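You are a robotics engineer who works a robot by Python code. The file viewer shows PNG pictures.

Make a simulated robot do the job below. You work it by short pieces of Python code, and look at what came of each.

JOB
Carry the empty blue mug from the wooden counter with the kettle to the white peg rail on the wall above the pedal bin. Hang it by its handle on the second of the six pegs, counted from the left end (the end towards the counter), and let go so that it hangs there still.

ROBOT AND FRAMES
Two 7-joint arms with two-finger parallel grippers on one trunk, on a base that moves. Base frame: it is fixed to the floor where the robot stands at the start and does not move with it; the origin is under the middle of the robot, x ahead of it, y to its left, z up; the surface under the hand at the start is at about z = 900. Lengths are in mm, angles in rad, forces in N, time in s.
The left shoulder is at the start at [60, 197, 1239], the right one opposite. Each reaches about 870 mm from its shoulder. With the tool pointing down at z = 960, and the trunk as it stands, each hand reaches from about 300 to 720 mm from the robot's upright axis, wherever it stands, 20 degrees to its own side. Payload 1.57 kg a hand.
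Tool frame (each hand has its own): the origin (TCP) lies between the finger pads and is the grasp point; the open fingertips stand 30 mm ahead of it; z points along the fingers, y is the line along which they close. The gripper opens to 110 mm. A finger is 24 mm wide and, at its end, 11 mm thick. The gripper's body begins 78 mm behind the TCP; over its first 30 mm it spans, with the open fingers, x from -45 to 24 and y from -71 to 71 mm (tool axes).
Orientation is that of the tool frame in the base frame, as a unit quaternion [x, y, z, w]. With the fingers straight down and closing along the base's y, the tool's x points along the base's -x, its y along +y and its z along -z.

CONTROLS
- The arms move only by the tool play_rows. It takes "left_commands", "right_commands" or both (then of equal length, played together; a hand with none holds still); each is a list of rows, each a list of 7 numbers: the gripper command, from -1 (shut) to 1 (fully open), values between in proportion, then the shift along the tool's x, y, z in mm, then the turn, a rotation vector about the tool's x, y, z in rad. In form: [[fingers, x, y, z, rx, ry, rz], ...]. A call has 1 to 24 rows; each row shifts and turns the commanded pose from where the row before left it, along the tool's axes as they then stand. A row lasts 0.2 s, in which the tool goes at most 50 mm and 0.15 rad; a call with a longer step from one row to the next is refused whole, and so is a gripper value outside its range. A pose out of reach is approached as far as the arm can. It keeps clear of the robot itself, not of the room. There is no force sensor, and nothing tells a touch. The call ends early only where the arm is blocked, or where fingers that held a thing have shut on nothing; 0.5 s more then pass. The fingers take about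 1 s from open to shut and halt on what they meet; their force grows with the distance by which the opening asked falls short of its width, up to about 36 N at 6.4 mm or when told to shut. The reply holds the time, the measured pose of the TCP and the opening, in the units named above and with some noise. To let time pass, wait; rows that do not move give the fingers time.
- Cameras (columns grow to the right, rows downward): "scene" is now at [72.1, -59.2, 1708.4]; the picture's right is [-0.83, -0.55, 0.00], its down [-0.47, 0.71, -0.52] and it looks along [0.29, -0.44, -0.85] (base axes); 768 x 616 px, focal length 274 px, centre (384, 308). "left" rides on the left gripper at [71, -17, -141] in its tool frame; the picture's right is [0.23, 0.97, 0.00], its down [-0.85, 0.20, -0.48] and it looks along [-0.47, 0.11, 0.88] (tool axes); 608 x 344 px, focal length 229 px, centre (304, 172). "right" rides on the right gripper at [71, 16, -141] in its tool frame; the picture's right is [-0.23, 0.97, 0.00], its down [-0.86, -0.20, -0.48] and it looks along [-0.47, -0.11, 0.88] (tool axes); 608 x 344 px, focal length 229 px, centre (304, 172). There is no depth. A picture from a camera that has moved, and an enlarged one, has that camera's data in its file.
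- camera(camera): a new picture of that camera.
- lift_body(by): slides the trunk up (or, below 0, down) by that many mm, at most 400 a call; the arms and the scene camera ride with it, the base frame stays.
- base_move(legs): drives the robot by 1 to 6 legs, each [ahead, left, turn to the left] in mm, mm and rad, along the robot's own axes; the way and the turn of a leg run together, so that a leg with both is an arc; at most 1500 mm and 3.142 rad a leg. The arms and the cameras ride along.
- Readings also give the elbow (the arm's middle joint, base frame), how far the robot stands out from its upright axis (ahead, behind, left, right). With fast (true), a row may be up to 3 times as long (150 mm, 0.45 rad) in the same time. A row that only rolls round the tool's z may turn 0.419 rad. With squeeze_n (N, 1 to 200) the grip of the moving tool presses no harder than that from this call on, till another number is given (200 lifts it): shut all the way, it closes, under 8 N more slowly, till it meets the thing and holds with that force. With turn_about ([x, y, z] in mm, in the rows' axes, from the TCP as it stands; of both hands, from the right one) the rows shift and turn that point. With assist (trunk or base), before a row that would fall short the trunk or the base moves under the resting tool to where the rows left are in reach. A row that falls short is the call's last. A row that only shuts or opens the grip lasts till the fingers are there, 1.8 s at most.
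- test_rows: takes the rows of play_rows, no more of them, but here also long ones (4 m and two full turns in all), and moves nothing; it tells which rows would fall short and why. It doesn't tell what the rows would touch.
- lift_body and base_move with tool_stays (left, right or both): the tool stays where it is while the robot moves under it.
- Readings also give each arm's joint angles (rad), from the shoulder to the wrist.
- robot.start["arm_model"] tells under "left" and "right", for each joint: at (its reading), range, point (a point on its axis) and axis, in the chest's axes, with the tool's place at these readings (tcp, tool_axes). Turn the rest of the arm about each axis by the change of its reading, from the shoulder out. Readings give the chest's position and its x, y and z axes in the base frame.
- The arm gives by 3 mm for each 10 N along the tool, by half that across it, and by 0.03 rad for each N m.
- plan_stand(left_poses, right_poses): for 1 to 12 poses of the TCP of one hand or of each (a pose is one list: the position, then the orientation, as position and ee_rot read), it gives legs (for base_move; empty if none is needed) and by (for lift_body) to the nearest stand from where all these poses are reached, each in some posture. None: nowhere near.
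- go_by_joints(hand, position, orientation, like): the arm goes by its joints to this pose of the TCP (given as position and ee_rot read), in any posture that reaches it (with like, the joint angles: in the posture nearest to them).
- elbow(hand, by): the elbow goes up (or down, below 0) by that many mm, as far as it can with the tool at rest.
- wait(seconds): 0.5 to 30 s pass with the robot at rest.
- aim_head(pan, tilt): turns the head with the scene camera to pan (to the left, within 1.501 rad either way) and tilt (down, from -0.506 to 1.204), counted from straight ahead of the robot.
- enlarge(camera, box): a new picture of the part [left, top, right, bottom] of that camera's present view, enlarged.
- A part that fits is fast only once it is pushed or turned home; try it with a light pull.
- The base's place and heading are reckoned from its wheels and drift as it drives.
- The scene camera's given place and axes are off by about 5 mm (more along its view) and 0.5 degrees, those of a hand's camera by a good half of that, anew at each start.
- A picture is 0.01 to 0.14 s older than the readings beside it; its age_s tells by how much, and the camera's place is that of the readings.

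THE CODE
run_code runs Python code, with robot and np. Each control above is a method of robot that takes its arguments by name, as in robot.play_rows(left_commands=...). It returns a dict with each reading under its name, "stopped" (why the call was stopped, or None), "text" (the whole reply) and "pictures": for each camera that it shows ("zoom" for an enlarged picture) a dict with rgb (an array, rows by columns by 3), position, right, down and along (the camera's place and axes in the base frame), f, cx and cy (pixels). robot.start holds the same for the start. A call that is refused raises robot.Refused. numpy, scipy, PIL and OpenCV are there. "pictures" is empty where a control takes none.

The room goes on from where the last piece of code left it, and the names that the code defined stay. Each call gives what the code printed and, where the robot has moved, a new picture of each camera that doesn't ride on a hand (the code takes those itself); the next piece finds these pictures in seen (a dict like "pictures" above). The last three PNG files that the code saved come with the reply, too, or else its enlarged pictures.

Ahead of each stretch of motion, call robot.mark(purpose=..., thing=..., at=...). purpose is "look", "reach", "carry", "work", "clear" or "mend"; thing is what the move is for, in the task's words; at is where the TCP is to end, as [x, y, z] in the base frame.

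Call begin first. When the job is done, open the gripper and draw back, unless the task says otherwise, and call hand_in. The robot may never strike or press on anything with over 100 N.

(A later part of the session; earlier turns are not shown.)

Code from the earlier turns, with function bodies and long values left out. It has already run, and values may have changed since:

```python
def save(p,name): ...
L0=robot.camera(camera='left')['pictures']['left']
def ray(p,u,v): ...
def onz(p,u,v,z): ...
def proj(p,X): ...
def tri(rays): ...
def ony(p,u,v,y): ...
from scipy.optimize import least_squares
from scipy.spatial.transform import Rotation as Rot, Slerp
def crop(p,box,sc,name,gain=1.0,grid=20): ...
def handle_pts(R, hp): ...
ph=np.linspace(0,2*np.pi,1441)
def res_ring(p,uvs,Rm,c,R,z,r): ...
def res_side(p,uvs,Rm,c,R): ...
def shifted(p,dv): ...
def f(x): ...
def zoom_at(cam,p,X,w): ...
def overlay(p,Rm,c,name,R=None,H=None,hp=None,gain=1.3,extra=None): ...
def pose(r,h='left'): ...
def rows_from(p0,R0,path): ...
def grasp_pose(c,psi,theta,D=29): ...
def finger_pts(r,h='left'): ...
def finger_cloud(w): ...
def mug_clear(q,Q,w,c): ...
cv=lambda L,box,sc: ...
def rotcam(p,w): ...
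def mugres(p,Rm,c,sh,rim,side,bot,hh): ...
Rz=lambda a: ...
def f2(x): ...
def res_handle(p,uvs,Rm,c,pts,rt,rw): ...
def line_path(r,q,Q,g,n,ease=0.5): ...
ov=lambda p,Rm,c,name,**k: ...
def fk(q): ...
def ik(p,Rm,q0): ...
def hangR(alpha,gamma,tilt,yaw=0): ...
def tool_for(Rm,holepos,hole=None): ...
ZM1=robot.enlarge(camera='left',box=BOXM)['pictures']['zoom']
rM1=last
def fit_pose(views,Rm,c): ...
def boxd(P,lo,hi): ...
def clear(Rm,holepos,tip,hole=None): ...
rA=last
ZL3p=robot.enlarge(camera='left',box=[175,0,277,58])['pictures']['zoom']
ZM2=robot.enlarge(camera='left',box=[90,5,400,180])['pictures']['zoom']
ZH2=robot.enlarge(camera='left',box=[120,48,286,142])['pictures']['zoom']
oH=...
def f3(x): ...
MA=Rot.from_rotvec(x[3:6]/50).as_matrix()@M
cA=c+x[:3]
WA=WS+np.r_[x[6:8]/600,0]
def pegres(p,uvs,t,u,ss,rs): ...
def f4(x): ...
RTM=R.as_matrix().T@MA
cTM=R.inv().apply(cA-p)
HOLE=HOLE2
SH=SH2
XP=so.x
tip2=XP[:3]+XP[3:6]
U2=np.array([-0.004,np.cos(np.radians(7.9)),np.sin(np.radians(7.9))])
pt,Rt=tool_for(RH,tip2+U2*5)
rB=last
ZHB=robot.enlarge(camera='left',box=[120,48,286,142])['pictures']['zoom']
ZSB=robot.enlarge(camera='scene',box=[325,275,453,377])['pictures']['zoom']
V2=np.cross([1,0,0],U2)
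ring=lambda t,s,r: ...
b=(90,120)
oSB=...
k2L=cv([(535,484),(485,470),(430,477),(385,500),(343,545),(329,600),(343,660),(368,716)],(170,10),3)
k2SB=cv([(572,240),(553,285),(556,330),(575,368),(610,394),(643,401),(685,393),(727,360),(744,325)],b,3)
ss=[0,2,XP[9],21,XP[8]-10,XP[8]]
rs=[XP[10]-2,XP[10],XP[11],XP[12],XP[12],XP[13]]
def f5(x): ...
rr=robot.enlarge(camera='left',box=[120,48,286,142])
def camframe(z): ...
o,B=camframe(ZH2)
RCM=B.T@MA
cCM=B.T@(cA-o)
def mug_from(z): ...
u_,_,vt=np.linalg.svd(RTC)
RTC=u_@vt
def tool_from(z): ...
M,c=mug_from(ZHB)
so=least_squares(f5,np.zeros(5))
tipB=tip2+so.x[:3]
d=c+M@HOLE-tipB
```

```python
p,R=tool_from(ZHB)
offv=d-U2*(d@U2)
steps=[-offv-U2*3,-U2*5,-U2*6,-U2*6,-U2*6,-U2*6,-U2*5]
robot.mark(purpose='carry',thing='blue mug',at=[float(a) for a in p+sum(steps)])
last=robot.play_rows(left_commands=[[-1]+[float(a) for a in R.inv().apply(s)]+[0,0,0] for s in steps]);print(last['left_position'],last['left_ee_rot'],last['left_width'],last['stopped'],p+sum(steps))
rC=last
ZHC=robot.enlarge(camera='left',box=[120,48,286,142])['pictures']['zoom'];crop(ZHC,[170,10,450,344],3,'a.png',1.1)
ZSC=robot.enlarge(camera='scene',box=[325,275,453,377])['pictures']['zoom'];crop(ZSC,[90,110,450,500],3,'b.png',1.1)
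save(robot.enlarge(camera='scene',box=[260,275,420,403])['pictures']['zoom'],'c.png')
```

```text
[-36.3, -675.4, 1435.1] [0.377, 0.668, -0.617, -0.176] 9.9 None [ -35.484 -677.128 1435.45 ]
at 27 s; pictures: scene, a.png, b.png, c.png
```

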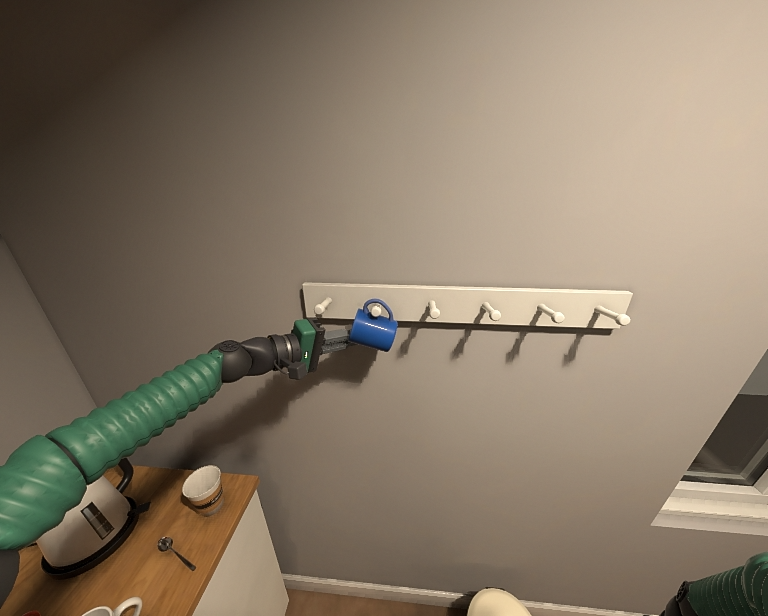

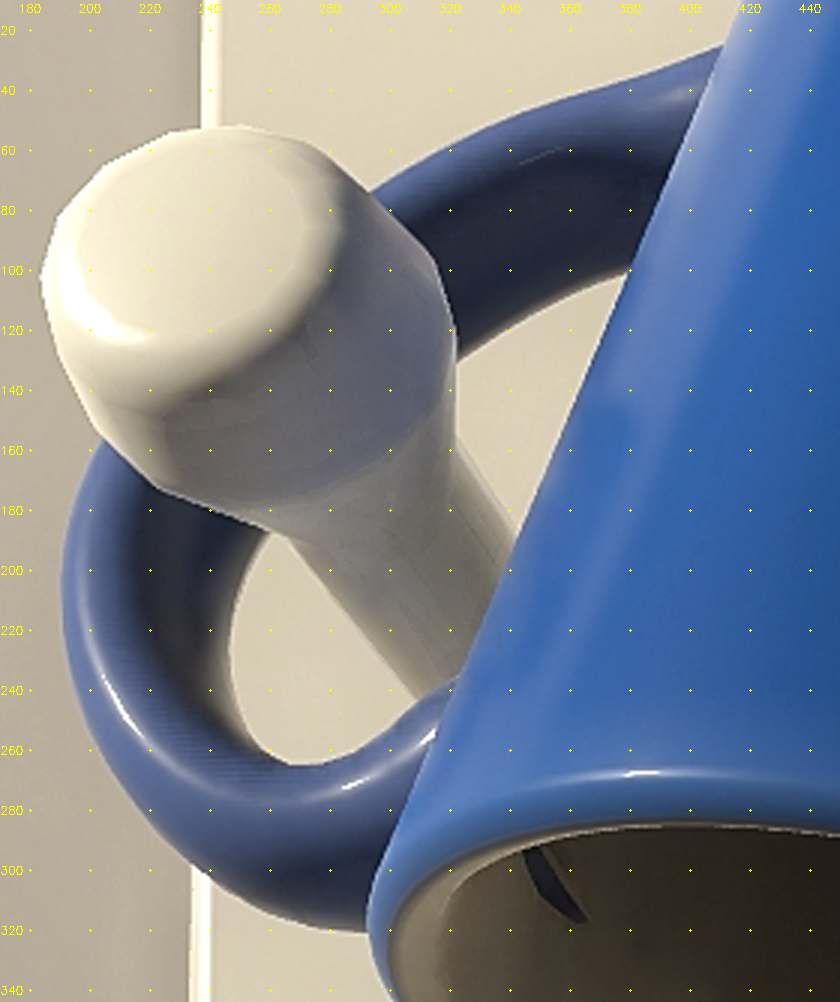

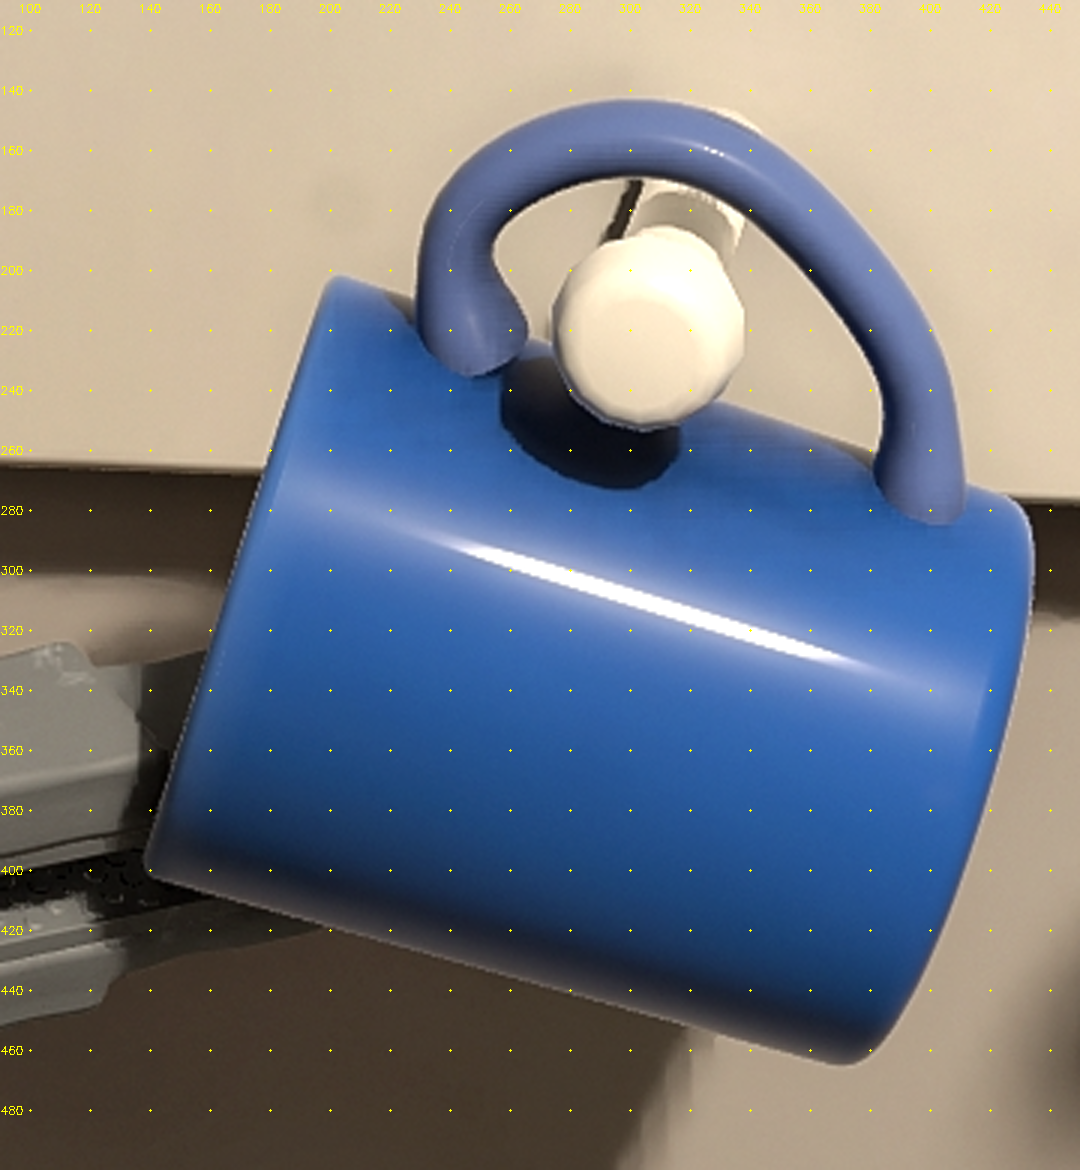

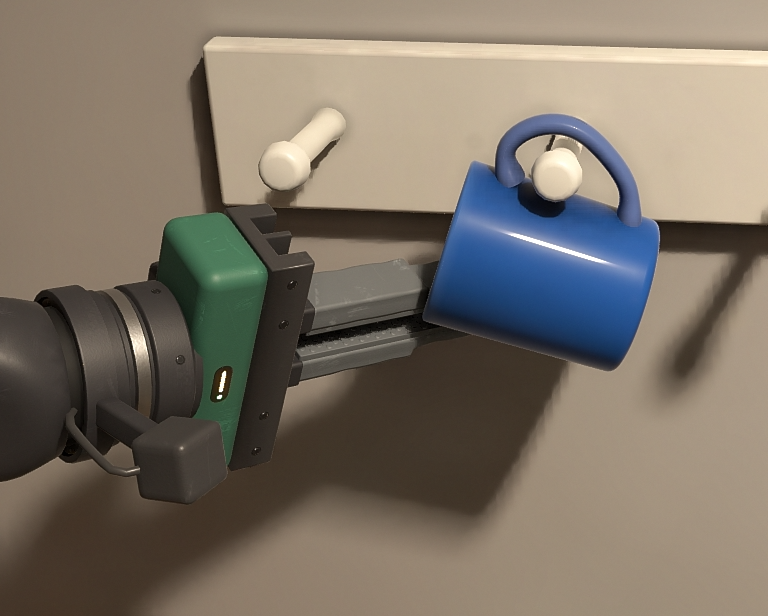

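```python
M,c=mug_from(ZHC);p,R=tool_from(ZHC)
kC=cv([(40,277),(58,218),(105,165),(172,132),(243,125),(310,142),(350,172),(432,257),(456,335),(60,355),(100,435),(160,488),(330,592),(400,680),(480,478)],(170,10),3)
so=least_squares(lambda x:np.r_[pegres(ZHC,kC,tipB+x,U2,ss,rs),x*.2],np.zeros(3));tipC=tipB+so.x;print(so.x,so.fun.std())
tl=M.T@(tipC-c);ul=M.T@U2;s_=tl[1]/ul[1];print('peg in mug',tl-s_*ul,'depth',s_)
hp_=handle_pts(SH[0],SH[4:]);tg=np.gradient(hp_,axis=0);tg/=np.linalg.norm(tg,axis=1)[:,None];nin=np.c_[-tg[:,2],0*tg[:,0],tg[:,0]]
off=hp_+nin*(SH[2]+6.8);com=np.array([4,0,-53.5]);dd=np.linalg.norm(off-com,axis=1);i=40+np.argmax(dd[40:105]);seat=off[i];v=seat-com;al=np.arctan2(v[2],v[0]);print(seat,np.degrees(al))
RTM=R.as_matrix().T@M;cTM=R.inv().apply(c-p)
RF=hangR(np.radians(19.5),np.radians(4),np.radians(1))
pt,Rt=tool_for(RF,tipC-U2*s_,seat);cl=clear(RF,tipC-U2*s_,tipC-[4.5,0,0],seat);print(cl,pt-p,(R.inv()*Rt).magnitude())
assert 26<s_<36 and abs(np.degrees(al)-19.5)<6 and cl['body']>12 and cl['bump']>12 and cl['mug_rail']>3 and np.linalg.norm(pt-p)<20
sl=Slerp([0,1],Rot.concatenate([R,Rt]))
robot.mark(purpose='carry',thing='blue mug',at=[float(a) for a in pt])
last=robot.play_rows(left_commands=rows_from(p,R,[(-1,p+(pt-p)*s,sl(s)) for s in(.3,.62,.87,1)]));print(last['left_position'],last['left_ee_rot'],last['left_width'],last['stopped'],pt,Rt.as_quat())
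ZHD=robot.enlarge(camera='left',box=[120,48,286,142])['pictures']['zoom'];crop(ZHD,[120,10,450,344],3,'a.png',1.1)
ZSD=robot.enlarge(camera='scene',box=[325,275,453,377])['pictures']['zoom'];crop(ZSD,[90,110,450,500],3,'b.png',1.1)
```

```text
[ 0.133  1.423 -0.037] 0.15259421819683436
peg in mug [ 52.965   0.    -39.93 ] depth 30.960319116253547
[ 58.921   0.    -34.022] 19.52737262138248
{'body': 19, 'bump': 27, 'cons': 5, 'mug_rail': 8} [-1.182 -9.508 -6.597] 0.11643114009220648
[-37.0, -685.5, 1429.4] [-0.403, -0.631, 0.645, 0.153] 9.9 None [ -37.154 -684.925 1427.898] [-0.403 -0.63   0.646  0.153]
at 28 s; pictures: scene, a.png, b.png
```

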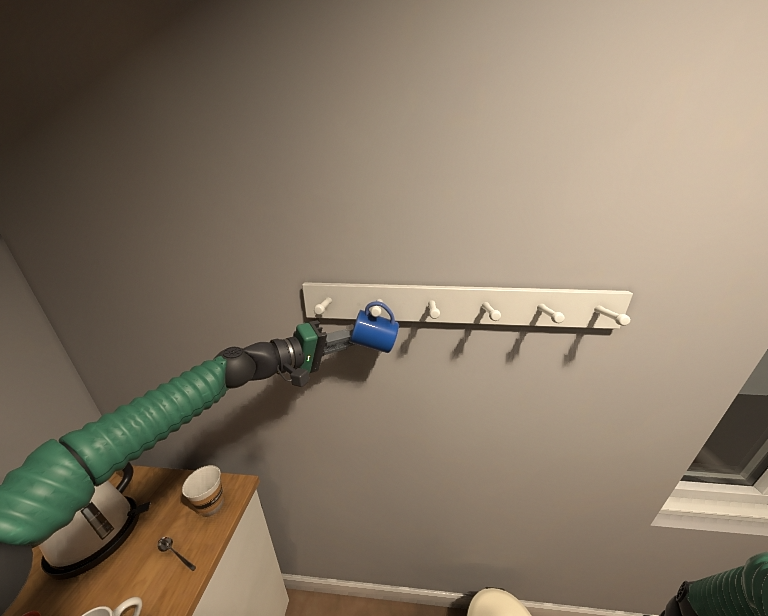

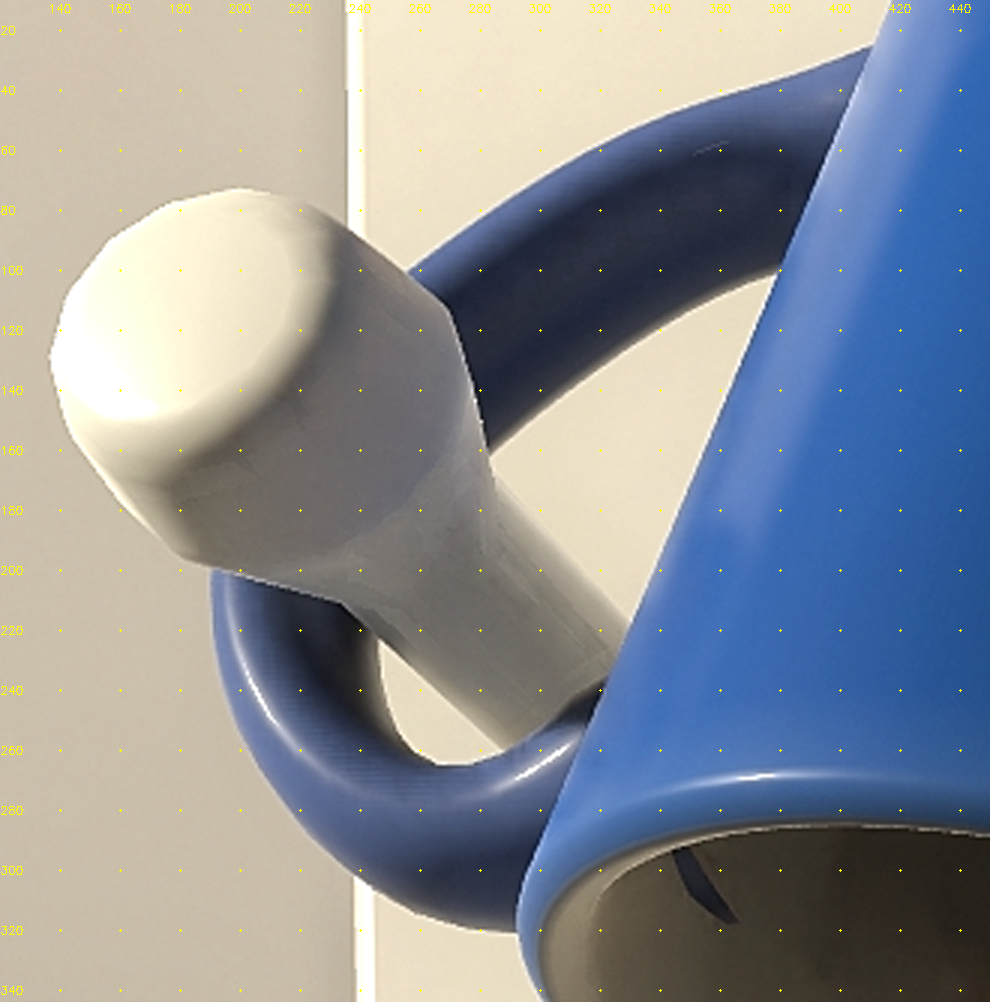

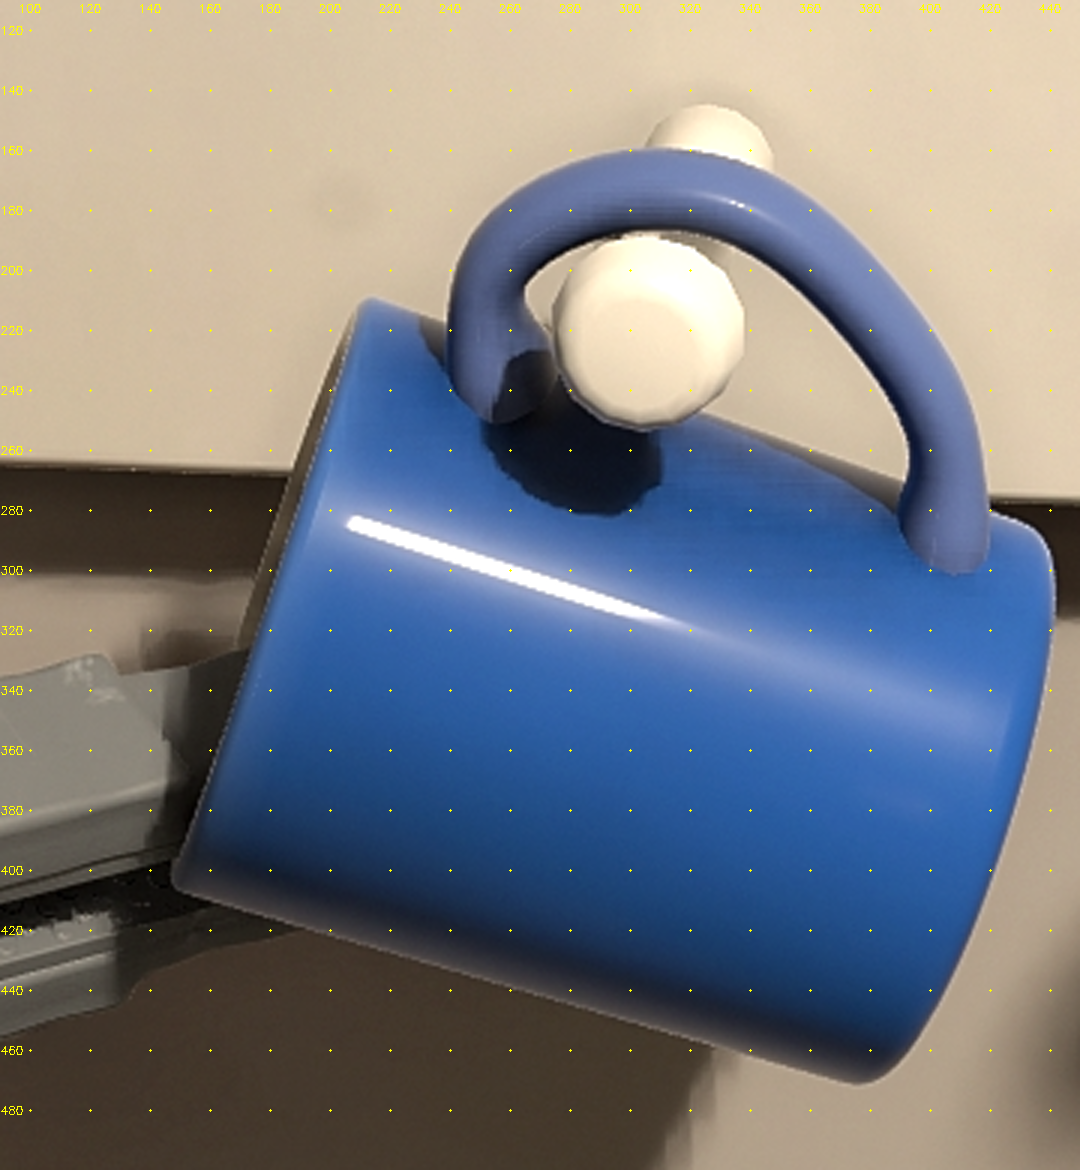

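```python
p,R=tool_from(ZHD);M,c=mug_from(ZHD)
robot.mark(purpose='clear',thing='blue mug',at=[float(a) for a in p])
last=robot.play_rows(left_commands=[[w/55-1,0,0,0,0,0,0] for w in(18,38)]);print(last['left_position'],last['left_width'],last['stopped'],last['clock'])
ZE=robot.enlarge(camera='left',box=[90,5,400,180])['pictures']['zoom'];ov(ZE,*mug_from(ZE),'a.png')
save(robot.enlarge(camera='scene',box=[285,275,413,377])['pictures']['zoom'],'b.png')
```

```text
[-36.8, -685.3, 1429.7] 37.6 None 29.7
at 30 s; pictures: scene, a.png, b.png
```

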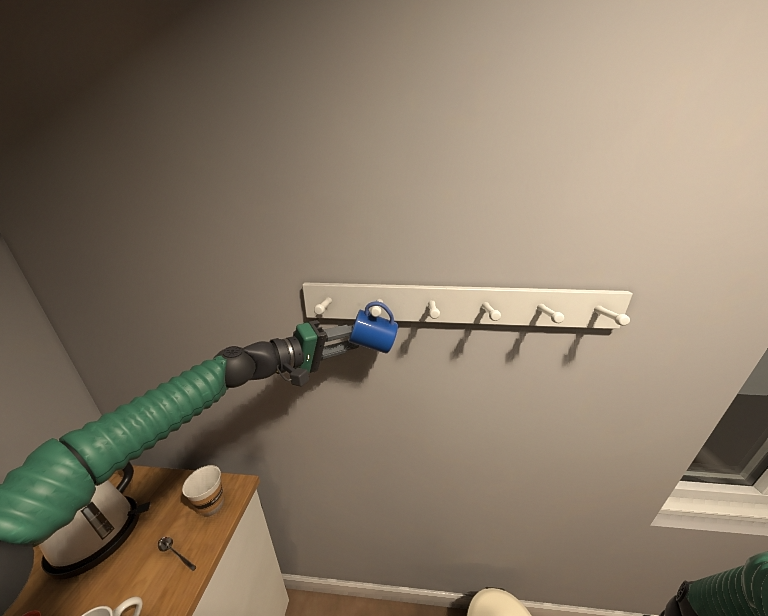

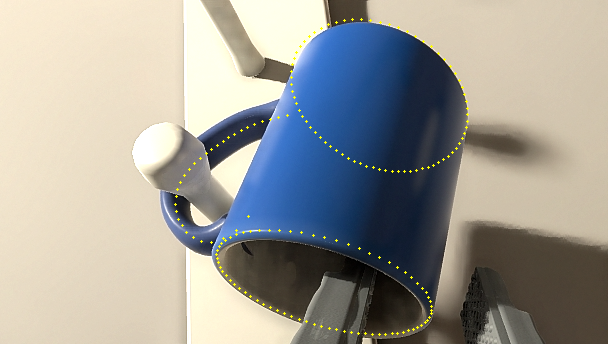

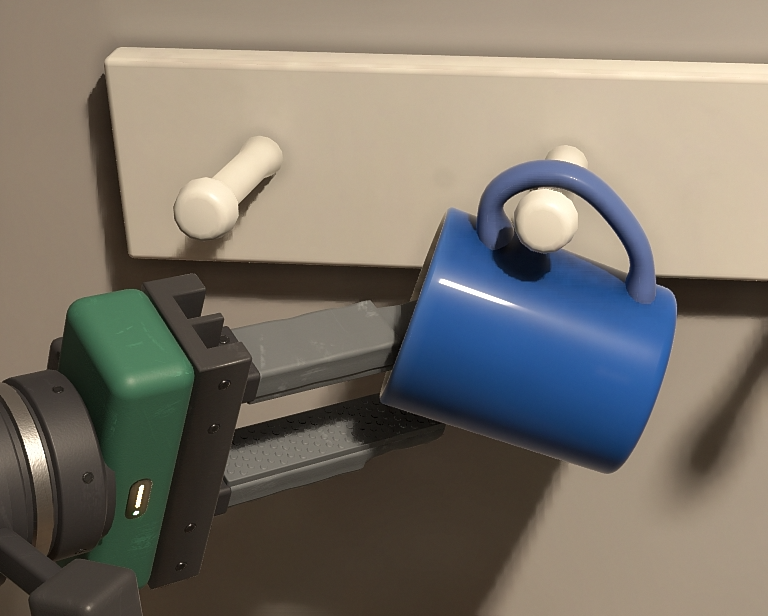

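```python
p,R=tool_from(ZE);zt=R.as_matrix()[:,2]
d1=-zt+0.2*M[:,2];d1/=np.linalg.norm(d1)
q1=p+d1*64
pts=[p+d1*10,p+d1*25,p+d1*44,q1,q1+[14,22,2],q1+[24,50,-4],q1+[30,76,-14],q1+[32,90,-21]]
ws=[38,38,38,38,38,70,110,110]
peg1=np.array([tipC+[123.5,0,0]-U2*s+r*(np.cos(a)*np.array([1,0,0])+np.sin(a)*V2) for s,r in [(0,0),(0,9),(3,12),(12,12),(25,7),(45,7),(70,7)] for a in np.arange(0,6.28,.4)])
t=ph[::10];wall=np.concatenate([np.c_[36.5*np.cos(t),36.5*np.sin(t),0*t+z] for z in range(3,-40,-3)])@M.T+c
from scipy.spatial import cKDTree
res=[]
for q,w in zip([p]+pts,[38]+ws):
    P=R.inv().apply(peg1-q);F=q+R.apply(finger_cloud(w))
    res.append([boxd(P,[-24,-71,-135],[24,71,-78]),boxd(P,[-55,-24,-135],[-24,24,-78]),cKDTree(peg1).query(F)[0].min(),cKDTree(wall).query(F)[0].min()-2.2])
res=np.array(res);print(res)
assert res[:,:3].min()>12 and res[:,3].min()>2.5
robot.mark(purpose='clear',thing='blue mug',at=[float(a) for a in pts[-1]])
last=robot.play_rows(left_commands=rows_from(p,R,[(w/55-1,q,R) for q,w in zip(pts,ws)]));print(last['left_position'],last['left_width'],last['stopped'],last['clock'])
F1=robot.enlarge(camera='scene',box=[305,275,433,377])['pictures']['zoom'];save(F1,'b.png')
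save(robot.camera(camera='left')['pictures']['left'],'a.png')
```

```text
[[ 17.656  26.746  29.944   5.552]
 [ 23.6    31.033  28.962   6.565]
 [ 34.421  40.376  27.511   8.095]
 [ 50.417  55.795  25.689  10.038]
 [ 68.788  73.446  23.866  20.612]
 [ 94.922  96.902  31.784  39.734]
 [123.86  123.194  45.271  63.661]
 [149.654 147.591  69.67   85.08 ]
 [163.322 160.792  84.589  95.262]]
[45.8, -556.2, 1419.4] 109.5 None 31.8
at 32 s; pictures: scene, b.png, a.png
```

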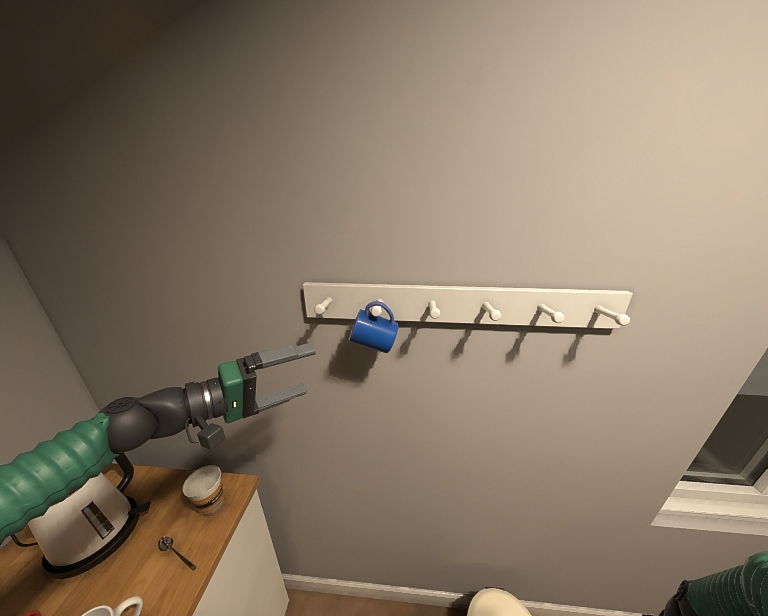

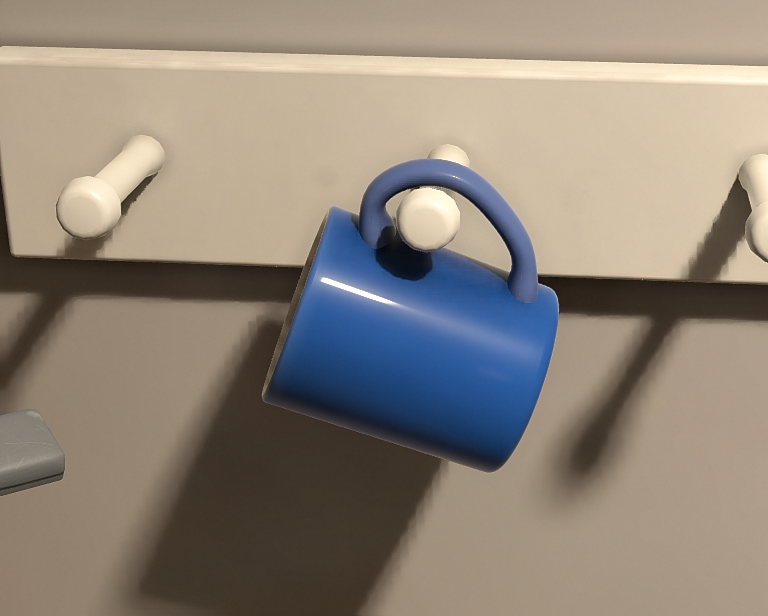

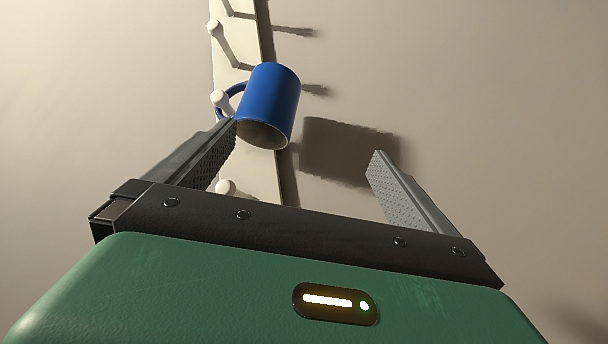

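```python
def blue(z):
    a=np.asarray(z['rgb']).astype(int);m=a[...,2]>a[...,0]+20;v,u=np.nonzero(m);return np.array([u.mean(),v.mean(),m.sum()])
print(blue(F1))
for s in (0.5,0.7,0.9):
    robot.wait(seconds=s);F2=robot.enlarge(camera='scene',box=[305,275,433,377])['pictures']['zoom'];print(blue(F2))
save(F2,'a.png');save(robot.enlarge(camera='scene',box=[0,400,270,616])['pictures']['zoom'],'b.png')
```

```text
[  423.408   327.921 50239.   ]
[  423.255   327.936 50212.   ]
[  422.89    327.977 50221.   ]
[  422.924   328.006 50216.   ]
at 34 s; pictures: scene, a.png, b.png
```

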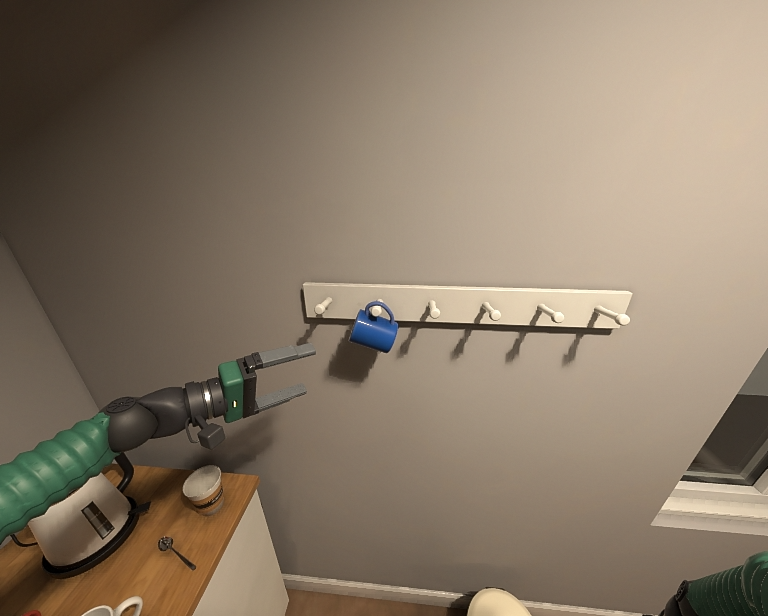

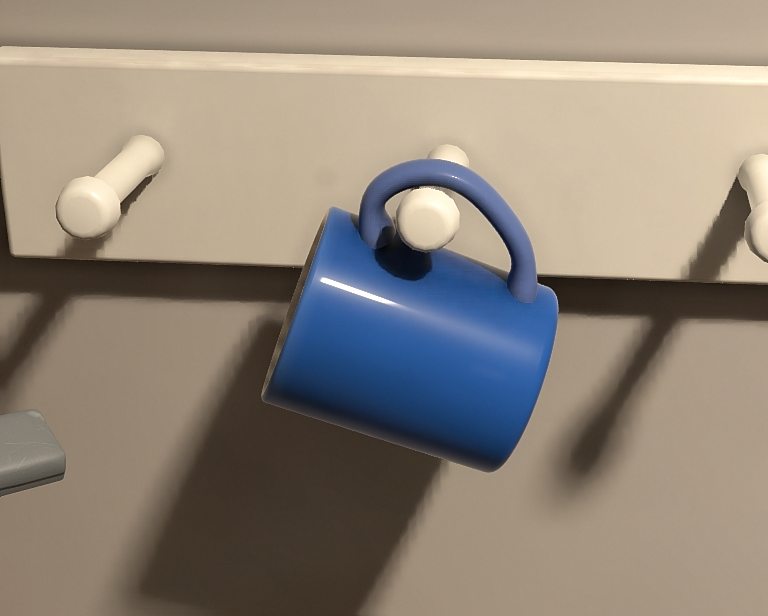

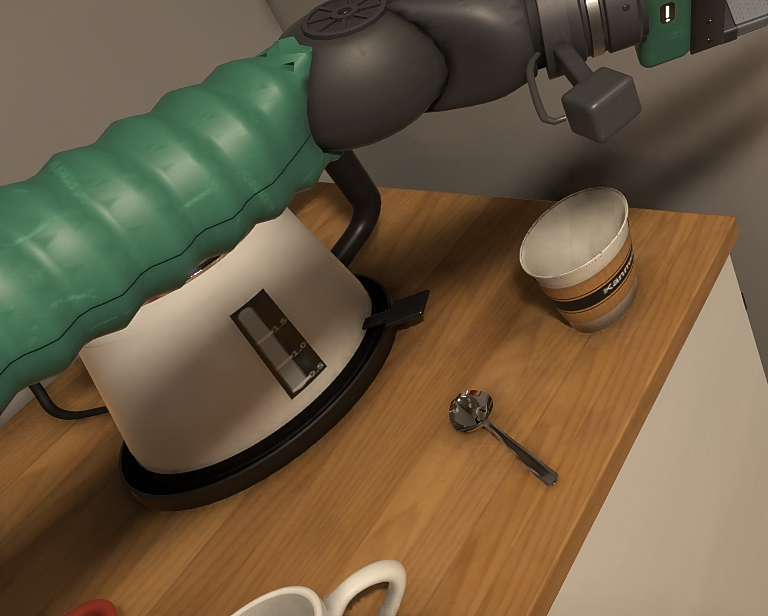

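Request:
hand_in()

```text
Handed in.
```

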